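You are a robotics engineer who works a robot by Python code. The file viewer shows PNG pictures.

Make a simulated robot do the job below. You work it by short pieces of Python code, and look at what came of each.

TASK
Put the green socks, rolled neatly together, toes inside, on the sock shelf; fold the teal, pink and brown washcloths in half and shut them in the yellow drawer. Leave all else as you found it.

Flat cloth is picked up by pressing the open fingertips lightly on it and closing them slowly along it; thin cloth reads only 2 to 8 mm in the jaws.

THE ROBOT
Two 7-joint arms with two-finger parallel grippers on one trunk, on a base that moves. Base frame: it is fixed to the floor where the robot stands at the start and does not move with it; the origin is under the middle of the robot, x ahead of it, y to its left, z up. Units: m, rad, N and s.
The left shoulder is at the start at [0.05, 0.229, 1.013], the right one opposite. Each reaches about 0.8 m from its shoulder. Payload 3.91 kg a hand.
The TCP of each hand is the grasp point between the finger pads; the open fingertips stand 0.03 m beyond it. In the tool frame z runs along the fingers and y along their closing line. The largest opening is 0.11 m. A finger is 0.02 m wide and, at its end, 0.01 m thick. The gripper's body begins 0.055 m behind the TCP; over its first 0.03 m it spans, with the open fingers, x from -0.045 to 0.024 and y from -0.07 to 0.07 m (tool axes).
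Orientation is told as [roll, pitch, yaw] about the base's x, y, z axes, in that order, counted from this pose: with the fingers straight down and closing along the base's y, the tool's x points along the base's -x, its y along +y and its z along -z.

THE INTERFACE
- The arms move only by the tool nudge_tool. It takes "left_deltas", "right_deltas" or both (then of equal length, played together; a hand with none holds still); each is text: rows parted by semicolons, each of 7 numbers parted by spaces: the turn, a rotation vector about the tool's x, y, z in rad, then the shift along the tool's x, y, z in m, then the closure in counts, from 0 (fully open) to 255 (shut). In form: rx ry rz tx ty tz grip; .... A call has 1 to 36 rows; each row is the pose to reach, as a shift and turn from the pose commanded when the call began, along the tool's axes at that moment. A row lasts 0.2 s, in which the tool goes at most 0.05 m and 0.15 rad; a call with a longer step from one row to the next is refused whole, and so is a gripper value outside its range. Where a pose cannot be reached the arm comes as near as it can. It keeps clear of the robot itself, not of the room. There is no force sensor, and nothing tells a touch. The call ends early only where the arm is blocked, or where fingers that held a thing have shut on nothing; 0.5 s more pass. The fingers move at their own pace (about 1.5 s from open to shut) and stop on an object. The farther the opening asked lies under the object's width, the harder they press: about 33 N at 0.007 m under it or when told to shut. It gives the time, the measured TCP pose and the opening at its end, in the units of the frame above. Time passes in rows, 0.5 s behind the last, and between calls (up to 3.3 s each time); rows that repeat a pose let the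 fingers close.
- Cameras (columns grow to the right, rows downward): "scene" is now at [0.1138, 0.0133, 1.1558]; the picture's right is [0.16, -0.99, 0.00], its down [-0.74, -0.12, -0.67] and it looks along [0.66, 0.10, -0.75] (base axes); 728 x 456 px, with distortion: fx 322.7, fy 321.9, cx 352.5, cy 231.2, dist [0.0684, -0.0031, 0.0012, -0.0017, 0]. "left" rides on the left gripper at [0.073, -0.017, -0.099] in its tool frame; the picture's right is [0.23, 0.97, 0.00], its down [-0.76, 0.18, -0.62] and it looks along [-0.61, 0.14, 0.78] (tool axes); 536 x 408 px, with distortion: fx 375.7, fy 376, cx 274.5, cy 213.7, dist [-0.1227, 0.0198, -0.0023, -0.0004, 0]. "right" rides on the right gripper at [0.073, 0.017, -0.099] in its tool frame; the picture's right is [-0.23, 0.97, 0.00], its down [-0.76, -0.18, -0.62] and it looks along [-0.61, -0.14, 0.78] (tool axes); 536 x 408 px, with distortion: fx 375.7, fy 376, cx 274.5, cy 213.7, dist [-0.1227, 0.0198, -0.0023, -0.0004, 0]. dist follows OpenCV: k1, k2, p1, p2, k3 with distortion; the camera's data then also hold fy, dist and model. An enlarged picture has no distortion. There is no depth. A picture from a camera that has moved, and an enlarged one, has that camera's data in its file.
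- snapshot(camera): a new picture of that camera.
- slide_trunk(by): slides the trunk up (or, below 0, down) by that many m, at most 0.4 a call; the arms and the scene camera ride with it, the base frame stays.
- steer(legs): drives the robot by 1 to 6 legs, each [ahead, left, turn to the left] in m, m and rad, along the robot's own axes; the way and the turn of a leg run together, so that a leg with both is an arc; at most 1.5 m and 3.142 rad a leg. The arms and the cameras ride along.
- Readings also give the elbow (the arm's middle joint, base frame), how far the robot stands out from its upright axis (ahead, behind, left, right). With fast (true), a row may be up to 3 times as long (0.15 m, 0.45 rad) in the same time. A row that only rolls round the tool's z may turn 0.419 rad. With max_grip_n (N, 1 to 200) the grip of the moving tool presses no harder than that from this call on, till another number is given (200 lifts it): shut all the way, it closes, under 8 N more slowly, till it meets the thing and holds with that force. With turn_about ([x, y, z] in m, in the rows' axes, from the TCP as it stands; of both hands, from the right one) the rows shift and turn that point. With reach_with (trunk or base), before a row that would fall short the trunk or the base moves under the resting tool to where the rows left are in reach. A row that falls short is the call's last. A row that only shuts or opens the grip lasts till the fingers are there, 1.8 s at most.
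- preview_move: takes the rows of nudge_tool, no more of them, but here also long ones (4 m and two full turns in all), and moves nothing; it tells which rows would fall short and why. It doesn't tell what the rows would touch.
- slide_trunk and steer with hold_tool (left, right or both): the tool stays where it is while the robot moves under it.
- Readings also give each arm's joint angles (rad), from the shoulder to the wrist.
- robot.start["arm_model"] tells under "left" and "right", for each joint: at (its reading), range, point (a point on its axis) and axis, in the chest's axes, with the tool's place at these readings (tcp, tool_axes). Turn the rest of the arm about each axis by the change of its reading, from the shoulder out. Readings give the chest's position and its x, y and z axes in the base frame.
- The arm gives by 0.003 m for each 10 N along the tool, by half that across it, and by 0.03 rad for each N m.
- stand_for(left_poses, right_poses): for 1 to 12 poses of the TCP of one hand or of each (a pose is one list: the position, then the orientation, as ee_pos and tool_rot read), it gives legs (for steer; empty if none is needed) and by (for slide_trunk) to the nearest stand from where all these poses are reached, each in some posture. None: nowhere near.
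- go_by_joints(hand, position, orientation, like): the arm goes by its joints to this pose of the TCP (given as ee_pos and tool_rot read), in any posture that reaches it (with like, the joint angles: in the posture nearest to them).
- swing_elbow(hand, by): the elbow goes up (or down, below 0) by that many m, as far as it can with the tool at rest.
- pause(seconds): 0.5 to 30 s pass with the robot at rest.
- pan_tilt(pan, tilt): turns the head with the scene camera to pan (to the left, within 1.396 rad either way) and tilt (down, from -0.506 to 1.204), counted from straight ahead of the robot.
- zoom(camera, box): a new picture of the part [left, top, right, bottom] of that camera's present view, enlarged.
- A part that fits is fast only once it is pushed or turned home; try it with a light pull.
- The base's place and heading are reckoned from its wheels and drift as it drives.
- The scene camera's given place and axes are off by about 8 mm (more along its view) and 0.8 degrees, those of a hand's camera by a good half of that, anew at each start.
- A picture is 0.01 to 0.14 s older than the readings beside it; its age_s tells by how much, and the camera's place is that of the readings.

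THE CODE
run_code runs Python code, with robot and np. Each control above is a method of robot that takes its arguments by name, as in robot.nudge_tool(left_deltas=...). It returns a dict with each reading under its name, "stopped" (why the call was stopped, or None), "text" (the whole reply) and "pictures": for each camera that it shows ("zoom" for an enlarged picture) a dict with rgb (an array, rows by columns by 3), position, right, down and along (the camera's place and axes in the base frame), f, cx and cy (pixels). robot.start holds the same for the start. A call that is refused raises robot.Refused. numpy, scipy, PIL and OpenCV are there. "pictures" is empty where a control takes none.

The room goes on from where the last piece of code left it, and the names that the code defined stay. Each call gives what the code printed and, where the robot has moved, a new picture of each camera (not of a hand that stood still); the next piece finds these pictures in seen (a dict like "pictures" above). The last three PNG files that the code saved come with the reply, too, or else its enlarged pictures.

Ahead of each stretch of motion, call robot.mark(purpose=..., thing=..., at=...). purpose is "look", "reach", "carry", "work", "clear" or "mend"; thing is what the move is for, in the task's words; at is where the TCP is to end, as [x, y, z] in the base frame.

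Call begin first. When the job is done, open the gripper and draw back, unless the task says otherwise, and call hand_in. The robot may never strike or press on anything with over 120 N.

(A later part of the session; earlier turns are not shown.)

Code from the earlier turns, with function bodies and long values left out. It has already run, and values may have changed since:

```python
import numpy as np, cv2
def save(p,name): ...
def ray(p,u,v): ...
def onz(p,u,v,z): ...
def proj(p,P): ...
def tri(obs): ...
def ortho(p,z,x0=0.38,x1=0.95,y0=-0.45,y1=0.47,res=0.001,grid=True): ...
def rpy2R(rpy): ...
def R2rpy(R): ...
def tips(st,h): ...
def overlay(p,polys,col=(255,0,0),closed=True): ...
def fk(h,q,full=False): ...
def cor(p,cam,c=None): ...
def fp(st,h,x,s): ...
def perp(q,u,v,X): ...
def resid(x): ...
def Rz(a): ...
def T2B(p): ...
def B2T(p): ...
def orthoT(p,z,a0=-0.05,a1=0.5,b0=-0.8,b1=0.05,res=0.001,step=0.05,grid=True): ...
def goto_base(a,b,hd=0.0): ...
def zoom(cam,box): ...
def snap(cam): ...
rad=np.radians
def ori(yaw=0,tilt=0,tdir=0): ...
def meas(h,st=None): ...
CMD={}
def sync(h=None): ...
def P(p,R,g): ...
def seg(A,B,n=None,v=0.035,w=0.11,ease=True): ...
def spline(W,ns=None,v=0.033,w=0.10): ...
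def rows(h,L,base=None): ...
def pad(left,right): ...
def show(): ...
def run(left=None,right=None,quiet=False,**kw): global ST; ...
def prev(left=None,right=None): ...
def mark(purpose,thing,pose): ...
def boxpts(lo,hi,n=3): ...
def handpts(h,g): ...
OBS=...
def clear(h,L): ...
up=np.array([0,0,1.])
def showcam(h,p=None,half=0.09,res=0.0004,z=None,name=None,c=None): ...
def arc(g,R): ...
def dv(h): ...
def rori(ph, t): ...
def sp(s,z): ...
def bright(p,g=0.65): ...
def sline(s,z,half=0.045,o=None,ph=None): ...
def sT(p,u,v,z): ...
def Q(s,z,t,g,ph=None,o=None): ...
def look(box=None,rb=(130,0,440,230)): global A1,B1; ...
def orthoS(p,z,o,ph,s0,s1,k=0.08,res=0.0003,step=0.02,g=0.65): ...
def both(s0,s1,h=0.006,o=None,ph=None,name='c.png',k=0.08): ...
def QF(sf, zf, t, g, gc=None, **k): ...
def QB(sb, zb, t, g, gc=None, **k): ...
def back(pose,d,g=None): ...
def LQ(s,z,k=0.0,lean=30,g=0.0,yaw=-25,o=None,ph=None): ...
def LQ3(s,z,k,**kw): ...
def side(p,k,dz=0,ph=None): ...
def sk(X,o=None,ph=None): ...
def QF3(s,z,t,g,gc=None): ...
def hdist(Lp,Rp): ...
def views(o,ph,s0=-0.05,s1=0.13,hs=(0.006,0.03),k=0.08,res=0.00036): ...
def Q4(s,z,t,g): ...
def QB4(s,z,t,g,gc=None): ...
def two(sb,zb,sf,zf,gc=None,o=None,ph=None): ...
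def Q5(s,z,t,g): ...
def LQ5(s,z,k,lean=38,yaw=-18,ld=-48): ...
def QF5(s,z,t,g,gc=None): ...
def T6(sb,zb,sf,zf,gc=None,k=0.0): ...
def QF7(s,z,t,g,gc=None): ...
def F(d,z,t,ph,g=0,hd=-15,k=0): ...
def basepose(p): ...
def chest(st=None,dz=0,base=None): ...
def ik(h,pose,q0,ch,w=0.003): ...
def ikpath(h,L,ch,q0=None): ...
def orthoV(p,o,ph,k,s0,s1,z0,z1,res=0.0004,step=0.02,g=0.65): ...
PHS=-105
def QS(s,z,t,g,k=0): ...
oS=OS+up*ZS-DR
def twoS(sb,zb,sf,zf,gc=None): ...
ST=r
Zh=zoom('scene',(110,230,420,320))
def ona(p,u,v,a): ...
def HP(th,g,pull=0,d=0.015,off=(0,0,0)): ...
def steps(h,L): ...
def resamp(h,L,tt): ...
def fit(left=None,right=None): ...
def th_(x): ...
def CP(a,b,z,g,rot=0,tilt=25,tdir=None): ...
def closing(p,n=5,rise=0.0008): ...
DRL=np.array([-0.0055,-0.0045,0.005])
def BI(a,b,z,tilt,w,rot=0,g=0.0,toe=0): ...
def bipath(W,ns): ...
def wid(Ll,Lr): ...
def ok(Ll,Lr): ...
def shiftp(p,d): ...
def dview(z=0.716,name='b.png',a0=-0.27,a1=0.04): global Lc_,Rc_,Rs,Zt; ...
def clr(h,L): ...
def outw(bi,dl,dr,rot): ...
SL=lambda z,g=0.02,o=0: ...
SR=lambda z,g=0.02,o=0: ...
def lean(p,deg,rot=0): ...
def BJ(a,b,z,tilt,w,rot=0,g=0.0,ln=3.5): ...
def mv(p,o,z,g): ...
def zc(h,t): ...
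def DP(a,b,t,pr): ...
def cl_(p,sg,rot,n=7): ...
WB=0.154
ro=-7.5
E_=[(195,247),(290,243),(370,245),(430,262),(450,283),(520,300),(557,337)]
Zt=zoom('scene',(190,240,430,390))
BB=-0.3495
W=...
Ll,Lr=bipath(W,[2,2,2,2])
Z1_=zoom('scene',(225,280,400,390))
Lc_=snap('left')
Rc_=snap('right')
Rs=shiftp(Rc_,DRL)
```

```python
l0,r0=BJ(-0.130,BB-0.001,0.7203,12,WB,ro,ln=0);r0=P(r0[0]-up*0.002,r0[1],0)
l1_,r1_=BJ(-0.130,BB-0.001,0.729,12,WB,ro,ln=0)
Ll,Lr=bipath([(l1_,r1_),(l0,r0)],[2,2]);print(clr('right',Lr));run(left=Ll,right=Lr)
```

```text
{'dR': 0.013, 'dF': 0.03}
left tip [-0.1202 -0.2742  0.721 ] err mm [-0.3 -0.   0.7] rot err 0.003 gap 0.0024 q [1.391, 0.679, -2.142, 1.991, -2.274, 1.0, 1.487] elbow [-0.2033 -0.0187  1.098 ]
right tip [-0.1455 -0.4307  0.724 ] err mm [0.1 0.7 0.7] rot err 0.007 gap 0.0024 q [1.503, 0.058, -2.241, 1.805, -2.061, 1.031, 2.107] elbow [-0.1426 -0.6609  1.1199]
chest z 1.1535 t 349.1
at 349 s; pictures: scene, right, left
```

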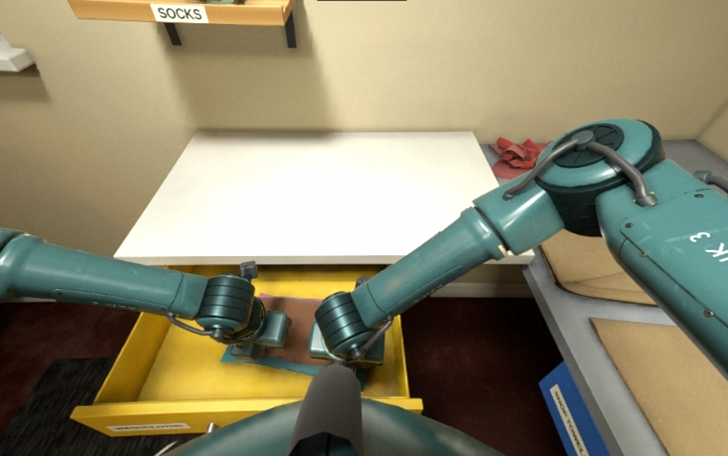

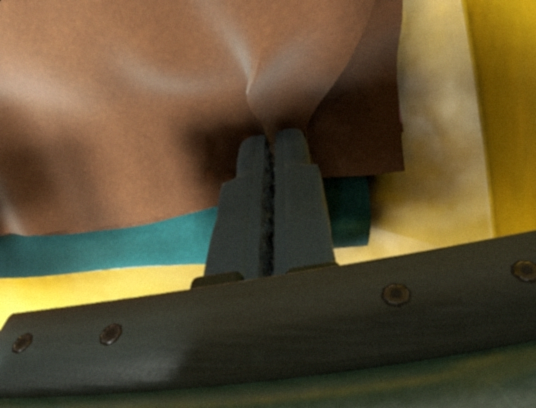

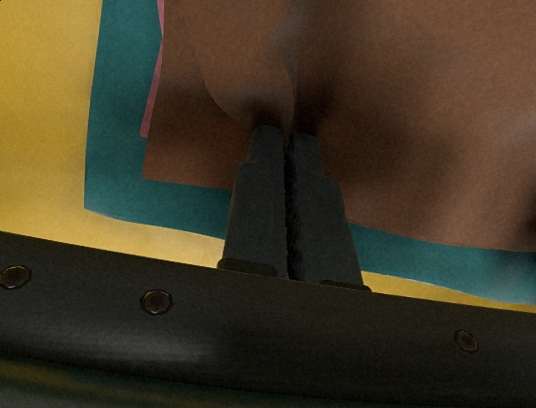

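```python
u=dv(ro+90)
zl=0.7192;zr=0.7220
la=lean(mv(l0,0,0.7212,0.0),7,ro)
r1=mv(r0,0,0.7262,0.0);r2=mv(r0,0.016,0.7262,0.034);r3=mv(r0,0.016,zr,0.034);r4=mv(r0,-0.005,zr-0.0003,0.076)
Lr=[r1]+seg(r1,r2,4,ease=False)+[r3,r3]+seg(r3,r4,6,ease=False)+[r4,r4]
Ll=seg(CMD['left'],la,3)+[la]*4
for i in range(1,7):
    f=i/6;Ll.append(lean(mv(l0,0.0235*f,zl+0.002*max(0,1-3*f),0.049*f),7*max(0,1-3*f),ro))
l2=Ll[-1];Ll+=[l2,l2]
Ll+=seg(l2,mv(l0,0.0235,0.738,0.049),2);Lr+=seg(r4,mv(r0,-0.0035,0.741,0.076),2)
El=CP(-0.12,-0.235,0.868,0.04,-14,14);Er=CP(-0.095,-0.47,0.878,0.06,-3,18)
Ll+=seg(Ll[-1],El,4);Lr+=spline([Lr[-1],P(Lr[-1][0]+[0.014,0.002,0.065],Er[1],0.07),Er],[2,2])
ok(Ll,Lr);print(hdist(Ll,Lr),clr('left',Ll),clr('right',Lr))
assert min(clr('right',Lr).values())>0.003 and hdist(Ll,Lr).min()>0.011
mark('work','brown washcloth',l2);run(left=Ll,right=Lr)
dview(0.722,a0=-0.24,a1=0.04)
Z1_=zoom('scene',(215,280,400,395));save(bright(Z1_,0.7),'a.png')
```

```text
every row is in reach
[0.023 0.022 0.021 0.017 0.013 0.013 0.013 0.016 0.018 0.026 0.033 0.04
 0.048 0.048 0.048 0.047 0.046 0.047 0.051 0.066 0.094] {'table': 0.036} {'dR': 0.008, 'dF': 0.029}
left tip [-0.1198 -0.2344  0.8685] err mm [0.2 0.6 0.5] rot err 0.003 gap 0.0415 q [1.775, 0.979, -2.075, 2.293, -1.946, 1.136, 1.157] elbow [-0.2637  0.0477  1.18  ]
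right tip [-0.0949 -0.4699  0.8779] err mm [ 0.1  0.1 -0.1] rot err 0.005 gap 0.0602 q [1.887, 0.283, -2.105, 2.046, -1.826, 1.11, 1.866] elbow [-0.1611 -0.7283  1.2361]
chest z 1.1516 t 353.7
at 354 s; pictures: scene, right, left, b.png, a.png
```

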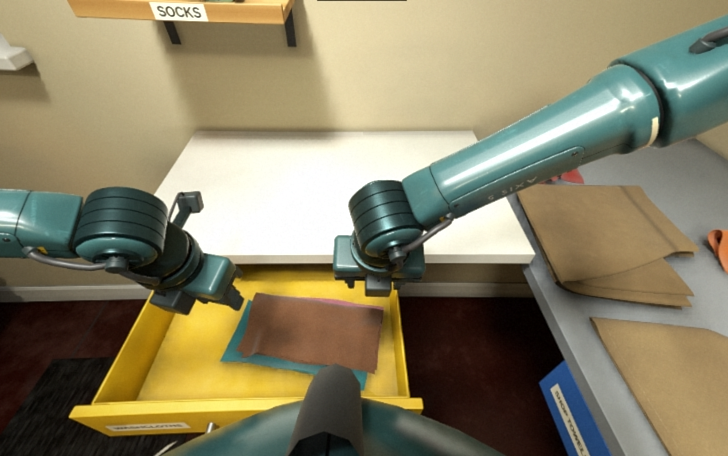

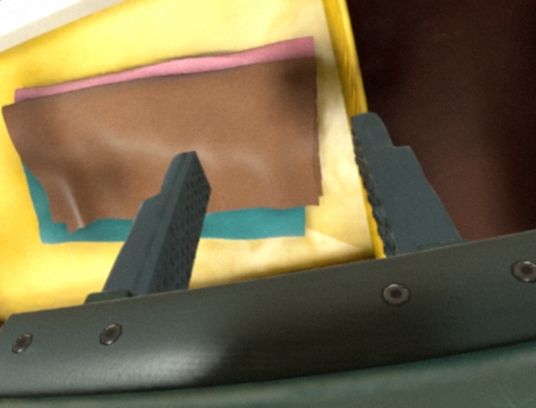

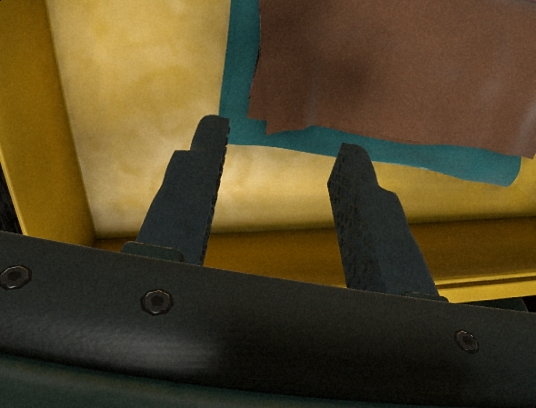

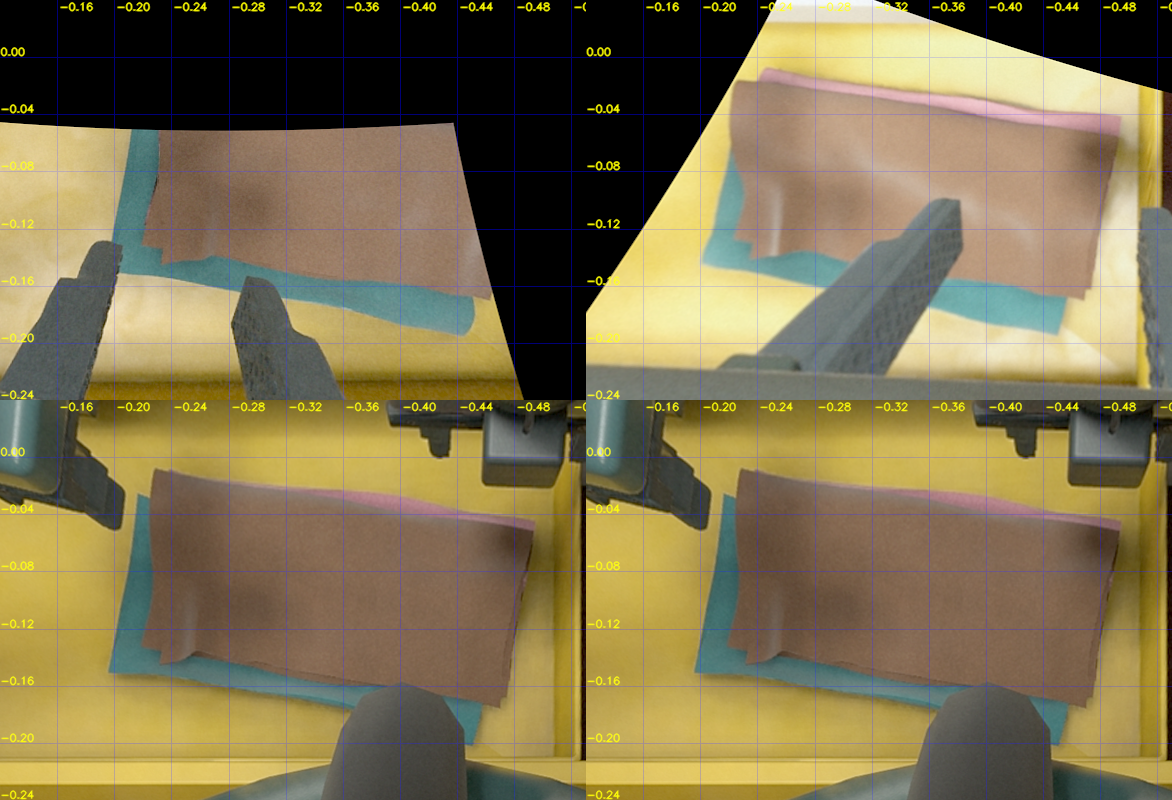

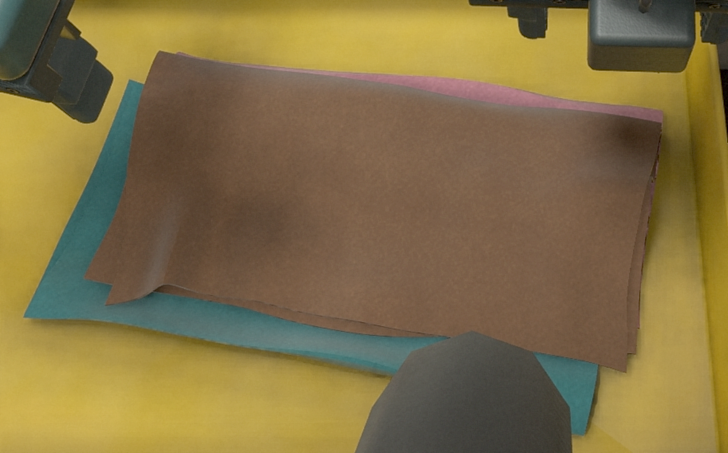

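```python
def PUSH(face,t):return CP(face-0.01*np.cos(rad(t)),-0.285,0.776,0.0,-10,t)
cl=CMD['left'];cr=CMD['right']
Wl=[cl,CP(-0.235,-0.275,0.838,0.012,-11,-2),CP(-0.272,-0.285,0.812,0.0,-10,-2),PUSH(-0.258,2)]
Ll=spline(Wl,[5,2,2])
RH=CP(-0.07,-0.62,0.97,0.08,0,15)
Lr=seg(cr,RH,len(Ll))
Ll,Lr=fit(Ll,Lr)
fs=[-0.250,-0.238,-0.22,-0.198,-0.174,-0.15,-0.126,-0.102,-0.080,-0.060,-0.043,-0.029,-0.018,-0.009,-0.002,0.003,0.007]
Lp=[PUSH(f,2+28*min(1,(f+0.25)/0.2)) for f in fs]
print(clr('left',Ll),hdist(Ll,Lr).min())
O_=dict(OBS);[OBS.pop(k) for k in('dR','dL','dF')];print(clr('left',Lp));OBS.update(O_)
ok(Ll+Lp,Lr+[Lr[-1]]*len(Lp))
```

```text
{'dF': 0.004} 0.093
{'table': 0.003}
every row is in reach
at 354 s; pictures: scene
```

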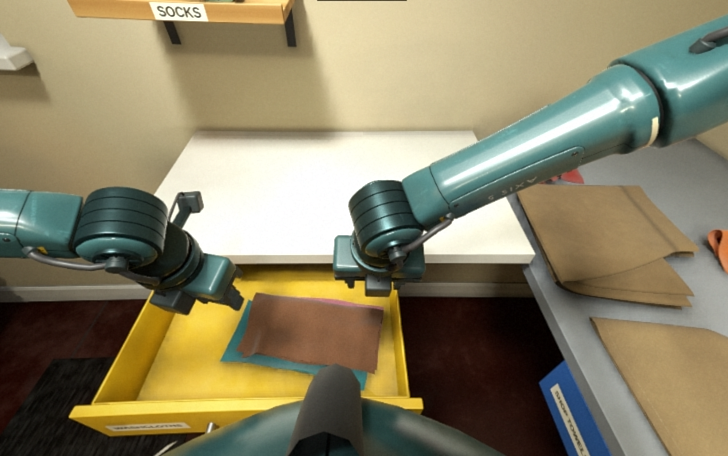

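```python
def PUSH2(face):
    f=min(1,(face+0.25)/0.2);t=2+33*f
    return CP(face-0.01*np.cos(rad(t)),-0.285,0.776-0.004*f,0.0,-10*(1-f),t)
Lp=[PUSH2(f) for f in fs]
[OBS.pop(k) for k in('dR','dL','dF')];print(clr('left',Lp));OBS.update(O_)
ok(Ll+Lp,Lr+[Lr[-1]]*len(Lp))
mark('reach','yellow drawer',Ll[-1]);run(left=Ll,right=Lr)
mark('work','yellow drawer',Lp[-1]);run(left=Lp)
Zh3=zoom('scene',(110,230,420,320));save(np.vstack([bright(Zh),bright(Zh3)]),'a.png')
```

```text
{'table': 0.009}
every row is in reach
left tip [-0.2675 -0.284   0.7767] err mm [0.4 1.  0.7] rot err 0.003 gap 0.0 q [1.471, 0.682, -2.211, 2.438, -2.227, 1.213, 1.742] elbow [-0.2008 -0.0174  1.1152]
right tip [-0.0698 -0.6195  0.9698] err mm [ 0.2  0.5 -0.2] rot err 0.005 gap 0.0785 q [2.157, 0.831, -2.145, 2.14, -1.56, 1.175, 1.244] elbow [-0.262  -0.8759  1.2649]
chest z 1.1514 t 356.6
left tip [-0.0096 -0.2843  0.7708] err mm [-8.4  0.7 -1.2] rot err 0.021 gap 0.0 q [1.457, 0.613, -2.119, 1.909, -2.583, 1.051, 1.772] elbow [-0.1893 -0.0359  1.112 ]
right tip [-0.0709 -0.6193  0.9702] err mm [-0.9  0.7  0.2] rot err 0.005 gap 0.0785 q [2.157, 0.831, -2.145, 2.142, -1.562, 1.175, 1.246] elbow [-0.262  -0.8759  1.2649]
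chest z 1.1518 t 360.4
at 360 s; pictures: scene, right, left, a.png
```

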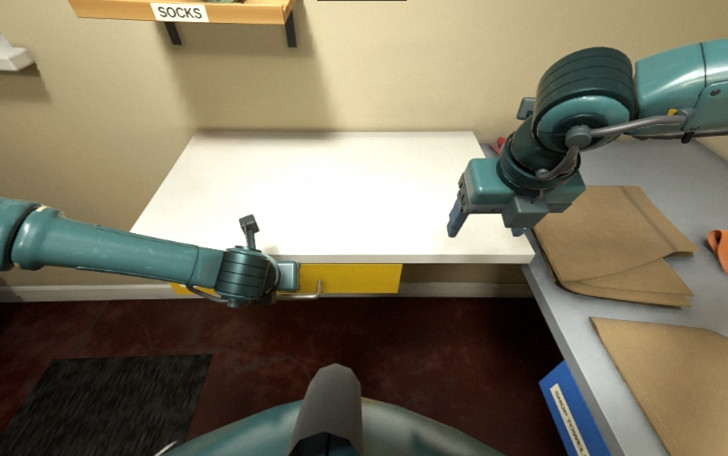

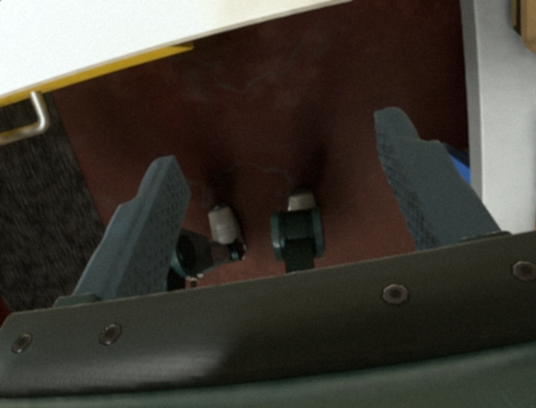

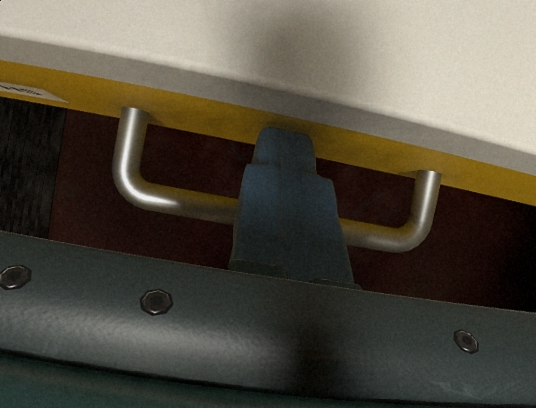

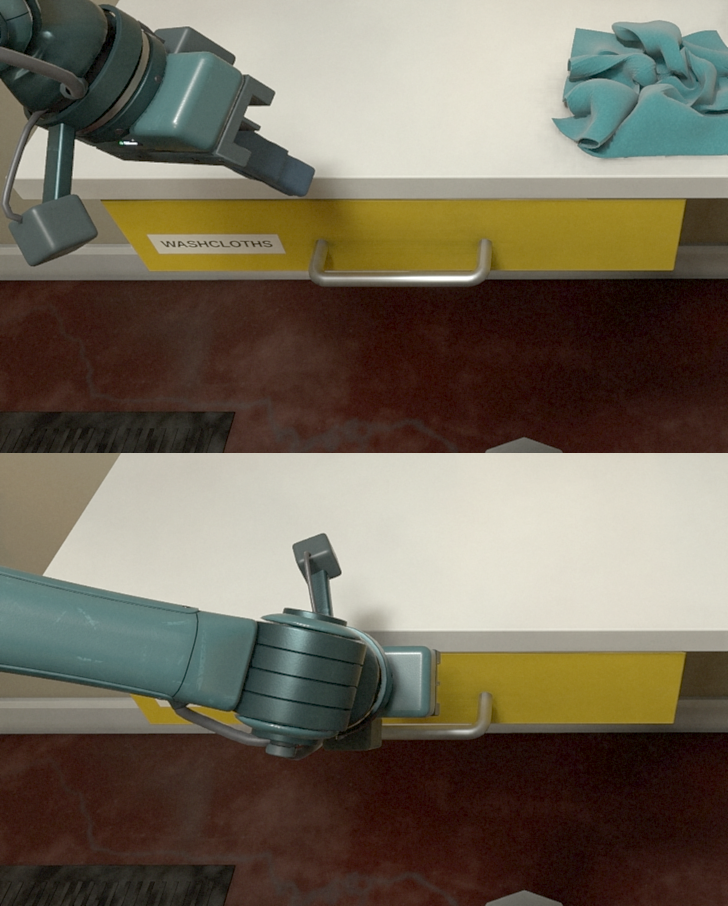

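```python
Lp=[PUSH2(0.009),PUSH2(0.011)]
run(left=Lp)
LH=CP(-0.09,-0.22,0.93,0.08,0,20)
Ll=spline([CMD['left'],CP(-0.03,-0.283,0.792,0.005,0,34),CP(-0.075,-0.25,0.87,0.045,0,26),LH],[2,3,3])
[OBS.pop(k) for k in('dR','dL','dF')];print(clr('left',Ll))
r=prev(left=Ll);assert 'every row is in reach' in r['text']
mark('clear','yellow drawer',LH);run(left=Ll)
Zh3=zoom('scene',(110,230,420,320));save(np.vstack([bright(Zh),bright(Zh3)]),'a.png')
```

```text
left tip [-0.0096 -0.2843  0.7708] err mm [-12.4   0.7  -1.2] rot err 0.026 gap 0.0 q [1.459, 0.611, -2.117, 1.904, -2.573, 1.047, 1.765] elbow [-0.1885 -0.0361  1.112 ]
right tip [-0.0714 -0.6192  0.9706] err mm [-1.4  0.8  0.6] rot err 0.005 gap 0.0785 q [2.157, 0.831, -2.145, 2.142, -1.562, 1.175, 1.248] elbow [-0.262  -0.8759  1.2649]
chest z 1.1519 t 361.0
{'table': 0.02}
every row is in reach
left tip [-0.0898 -0.2196  0.9306] err mm [0.2 0.4 0.6] rot err 0.006 gap 0.0799 q [1.944, 1.002, -2.04, 2.299, -1.868, 1.229, 1.346] elbow [-0.2764  0.0512  1.2091]
right tip [-0.0702 -0.6195  0.9697] err mm [-0.2  0.5 -0.3] rot err 0.005 gap 0.0785 q [2.159, 0.831, -2.145, 2.142, -1.559, 1.176, 1.244] elbow [-0.262  -0.8759  1.2649]
chest z 1.1508 t 363.0
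at 363 s; pictures: scene, left, a.png
```

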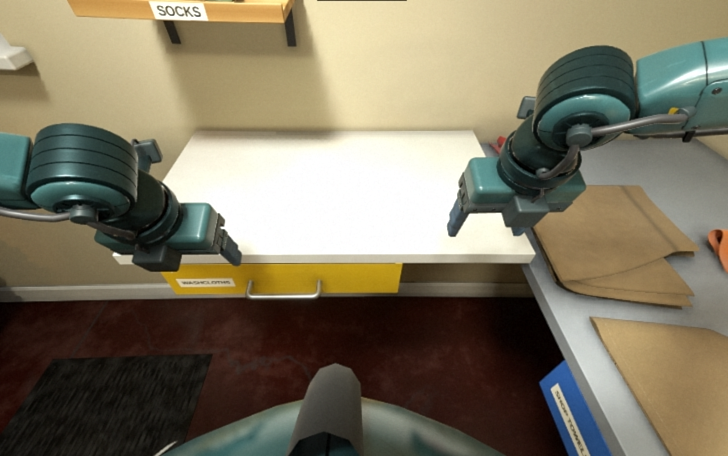

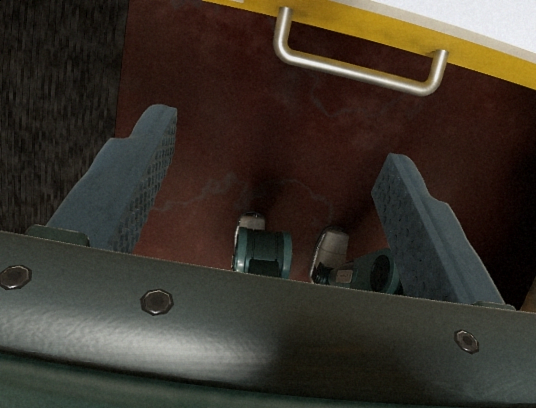

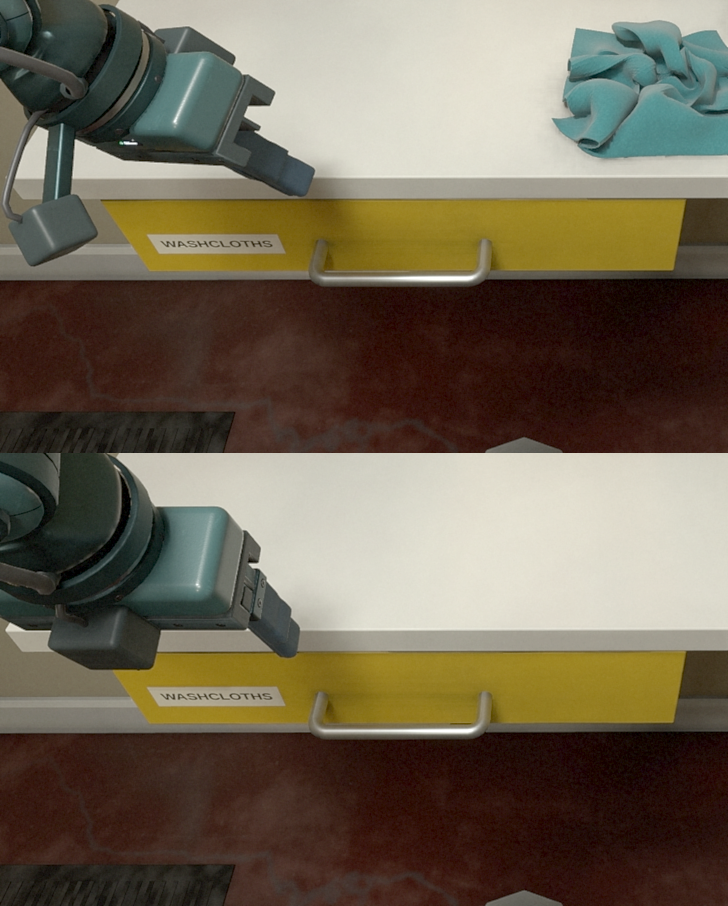

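```python
robot.mark(purpose='look',thing='green socks',at=[round(float(x),4) for x in ST['right_ee_pos']])
r=robot.pan_tilt(pan=0.0,tilt=0.45);ST=r
S=snap('scene');uv=proj(S,T2B([0.31,-0.205,1.185]))[0];print(uv)
Zs=zoom('scene',(uv[0]-60,uv[1]-38,uv[0]+60,uv[1]+37));save(bright(Zs),'a.png')
save(np.hstack([orthoV(Zs,oS,PHS,kk,-0.06,0.12,-0.03,0.08) for kk in (-0.04,0.0)]),'c.png')
```

```text
[243.3774 148.71  ]
at 364 s; pictures: scene, a.png, c.png
```

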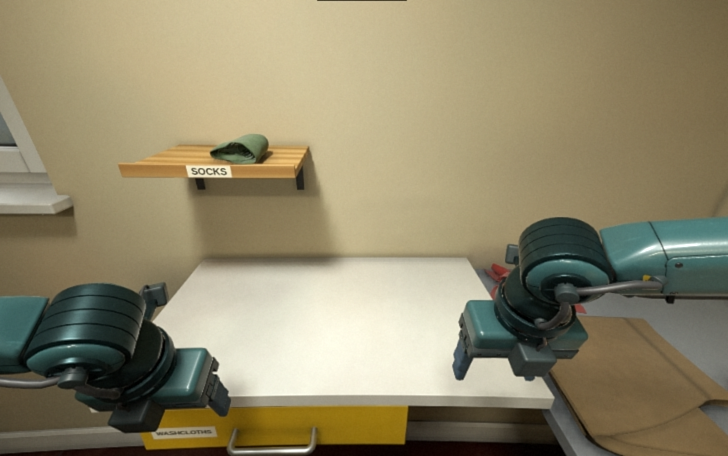

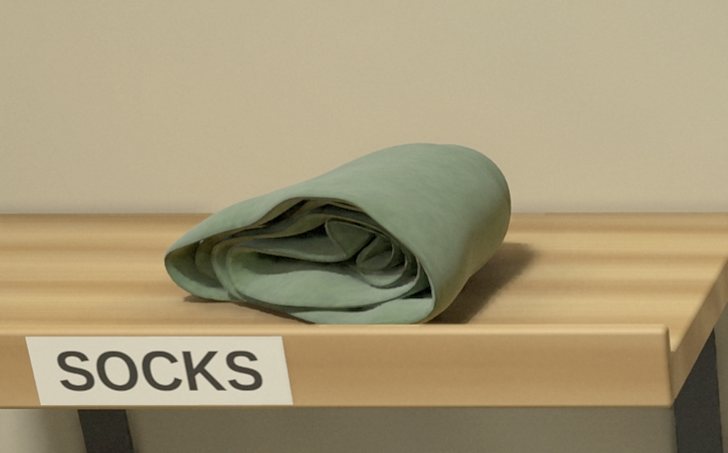

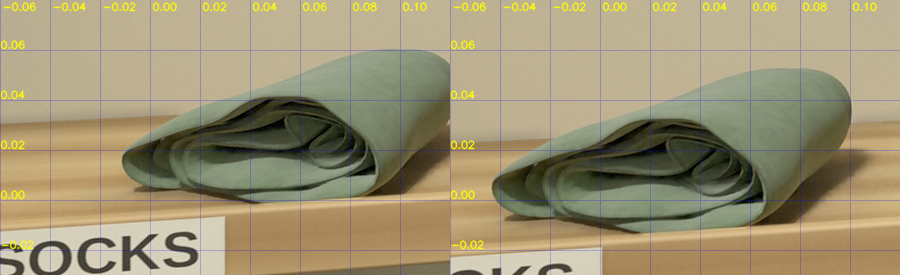

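Request:
hand_in()

```text
Handed in.
```

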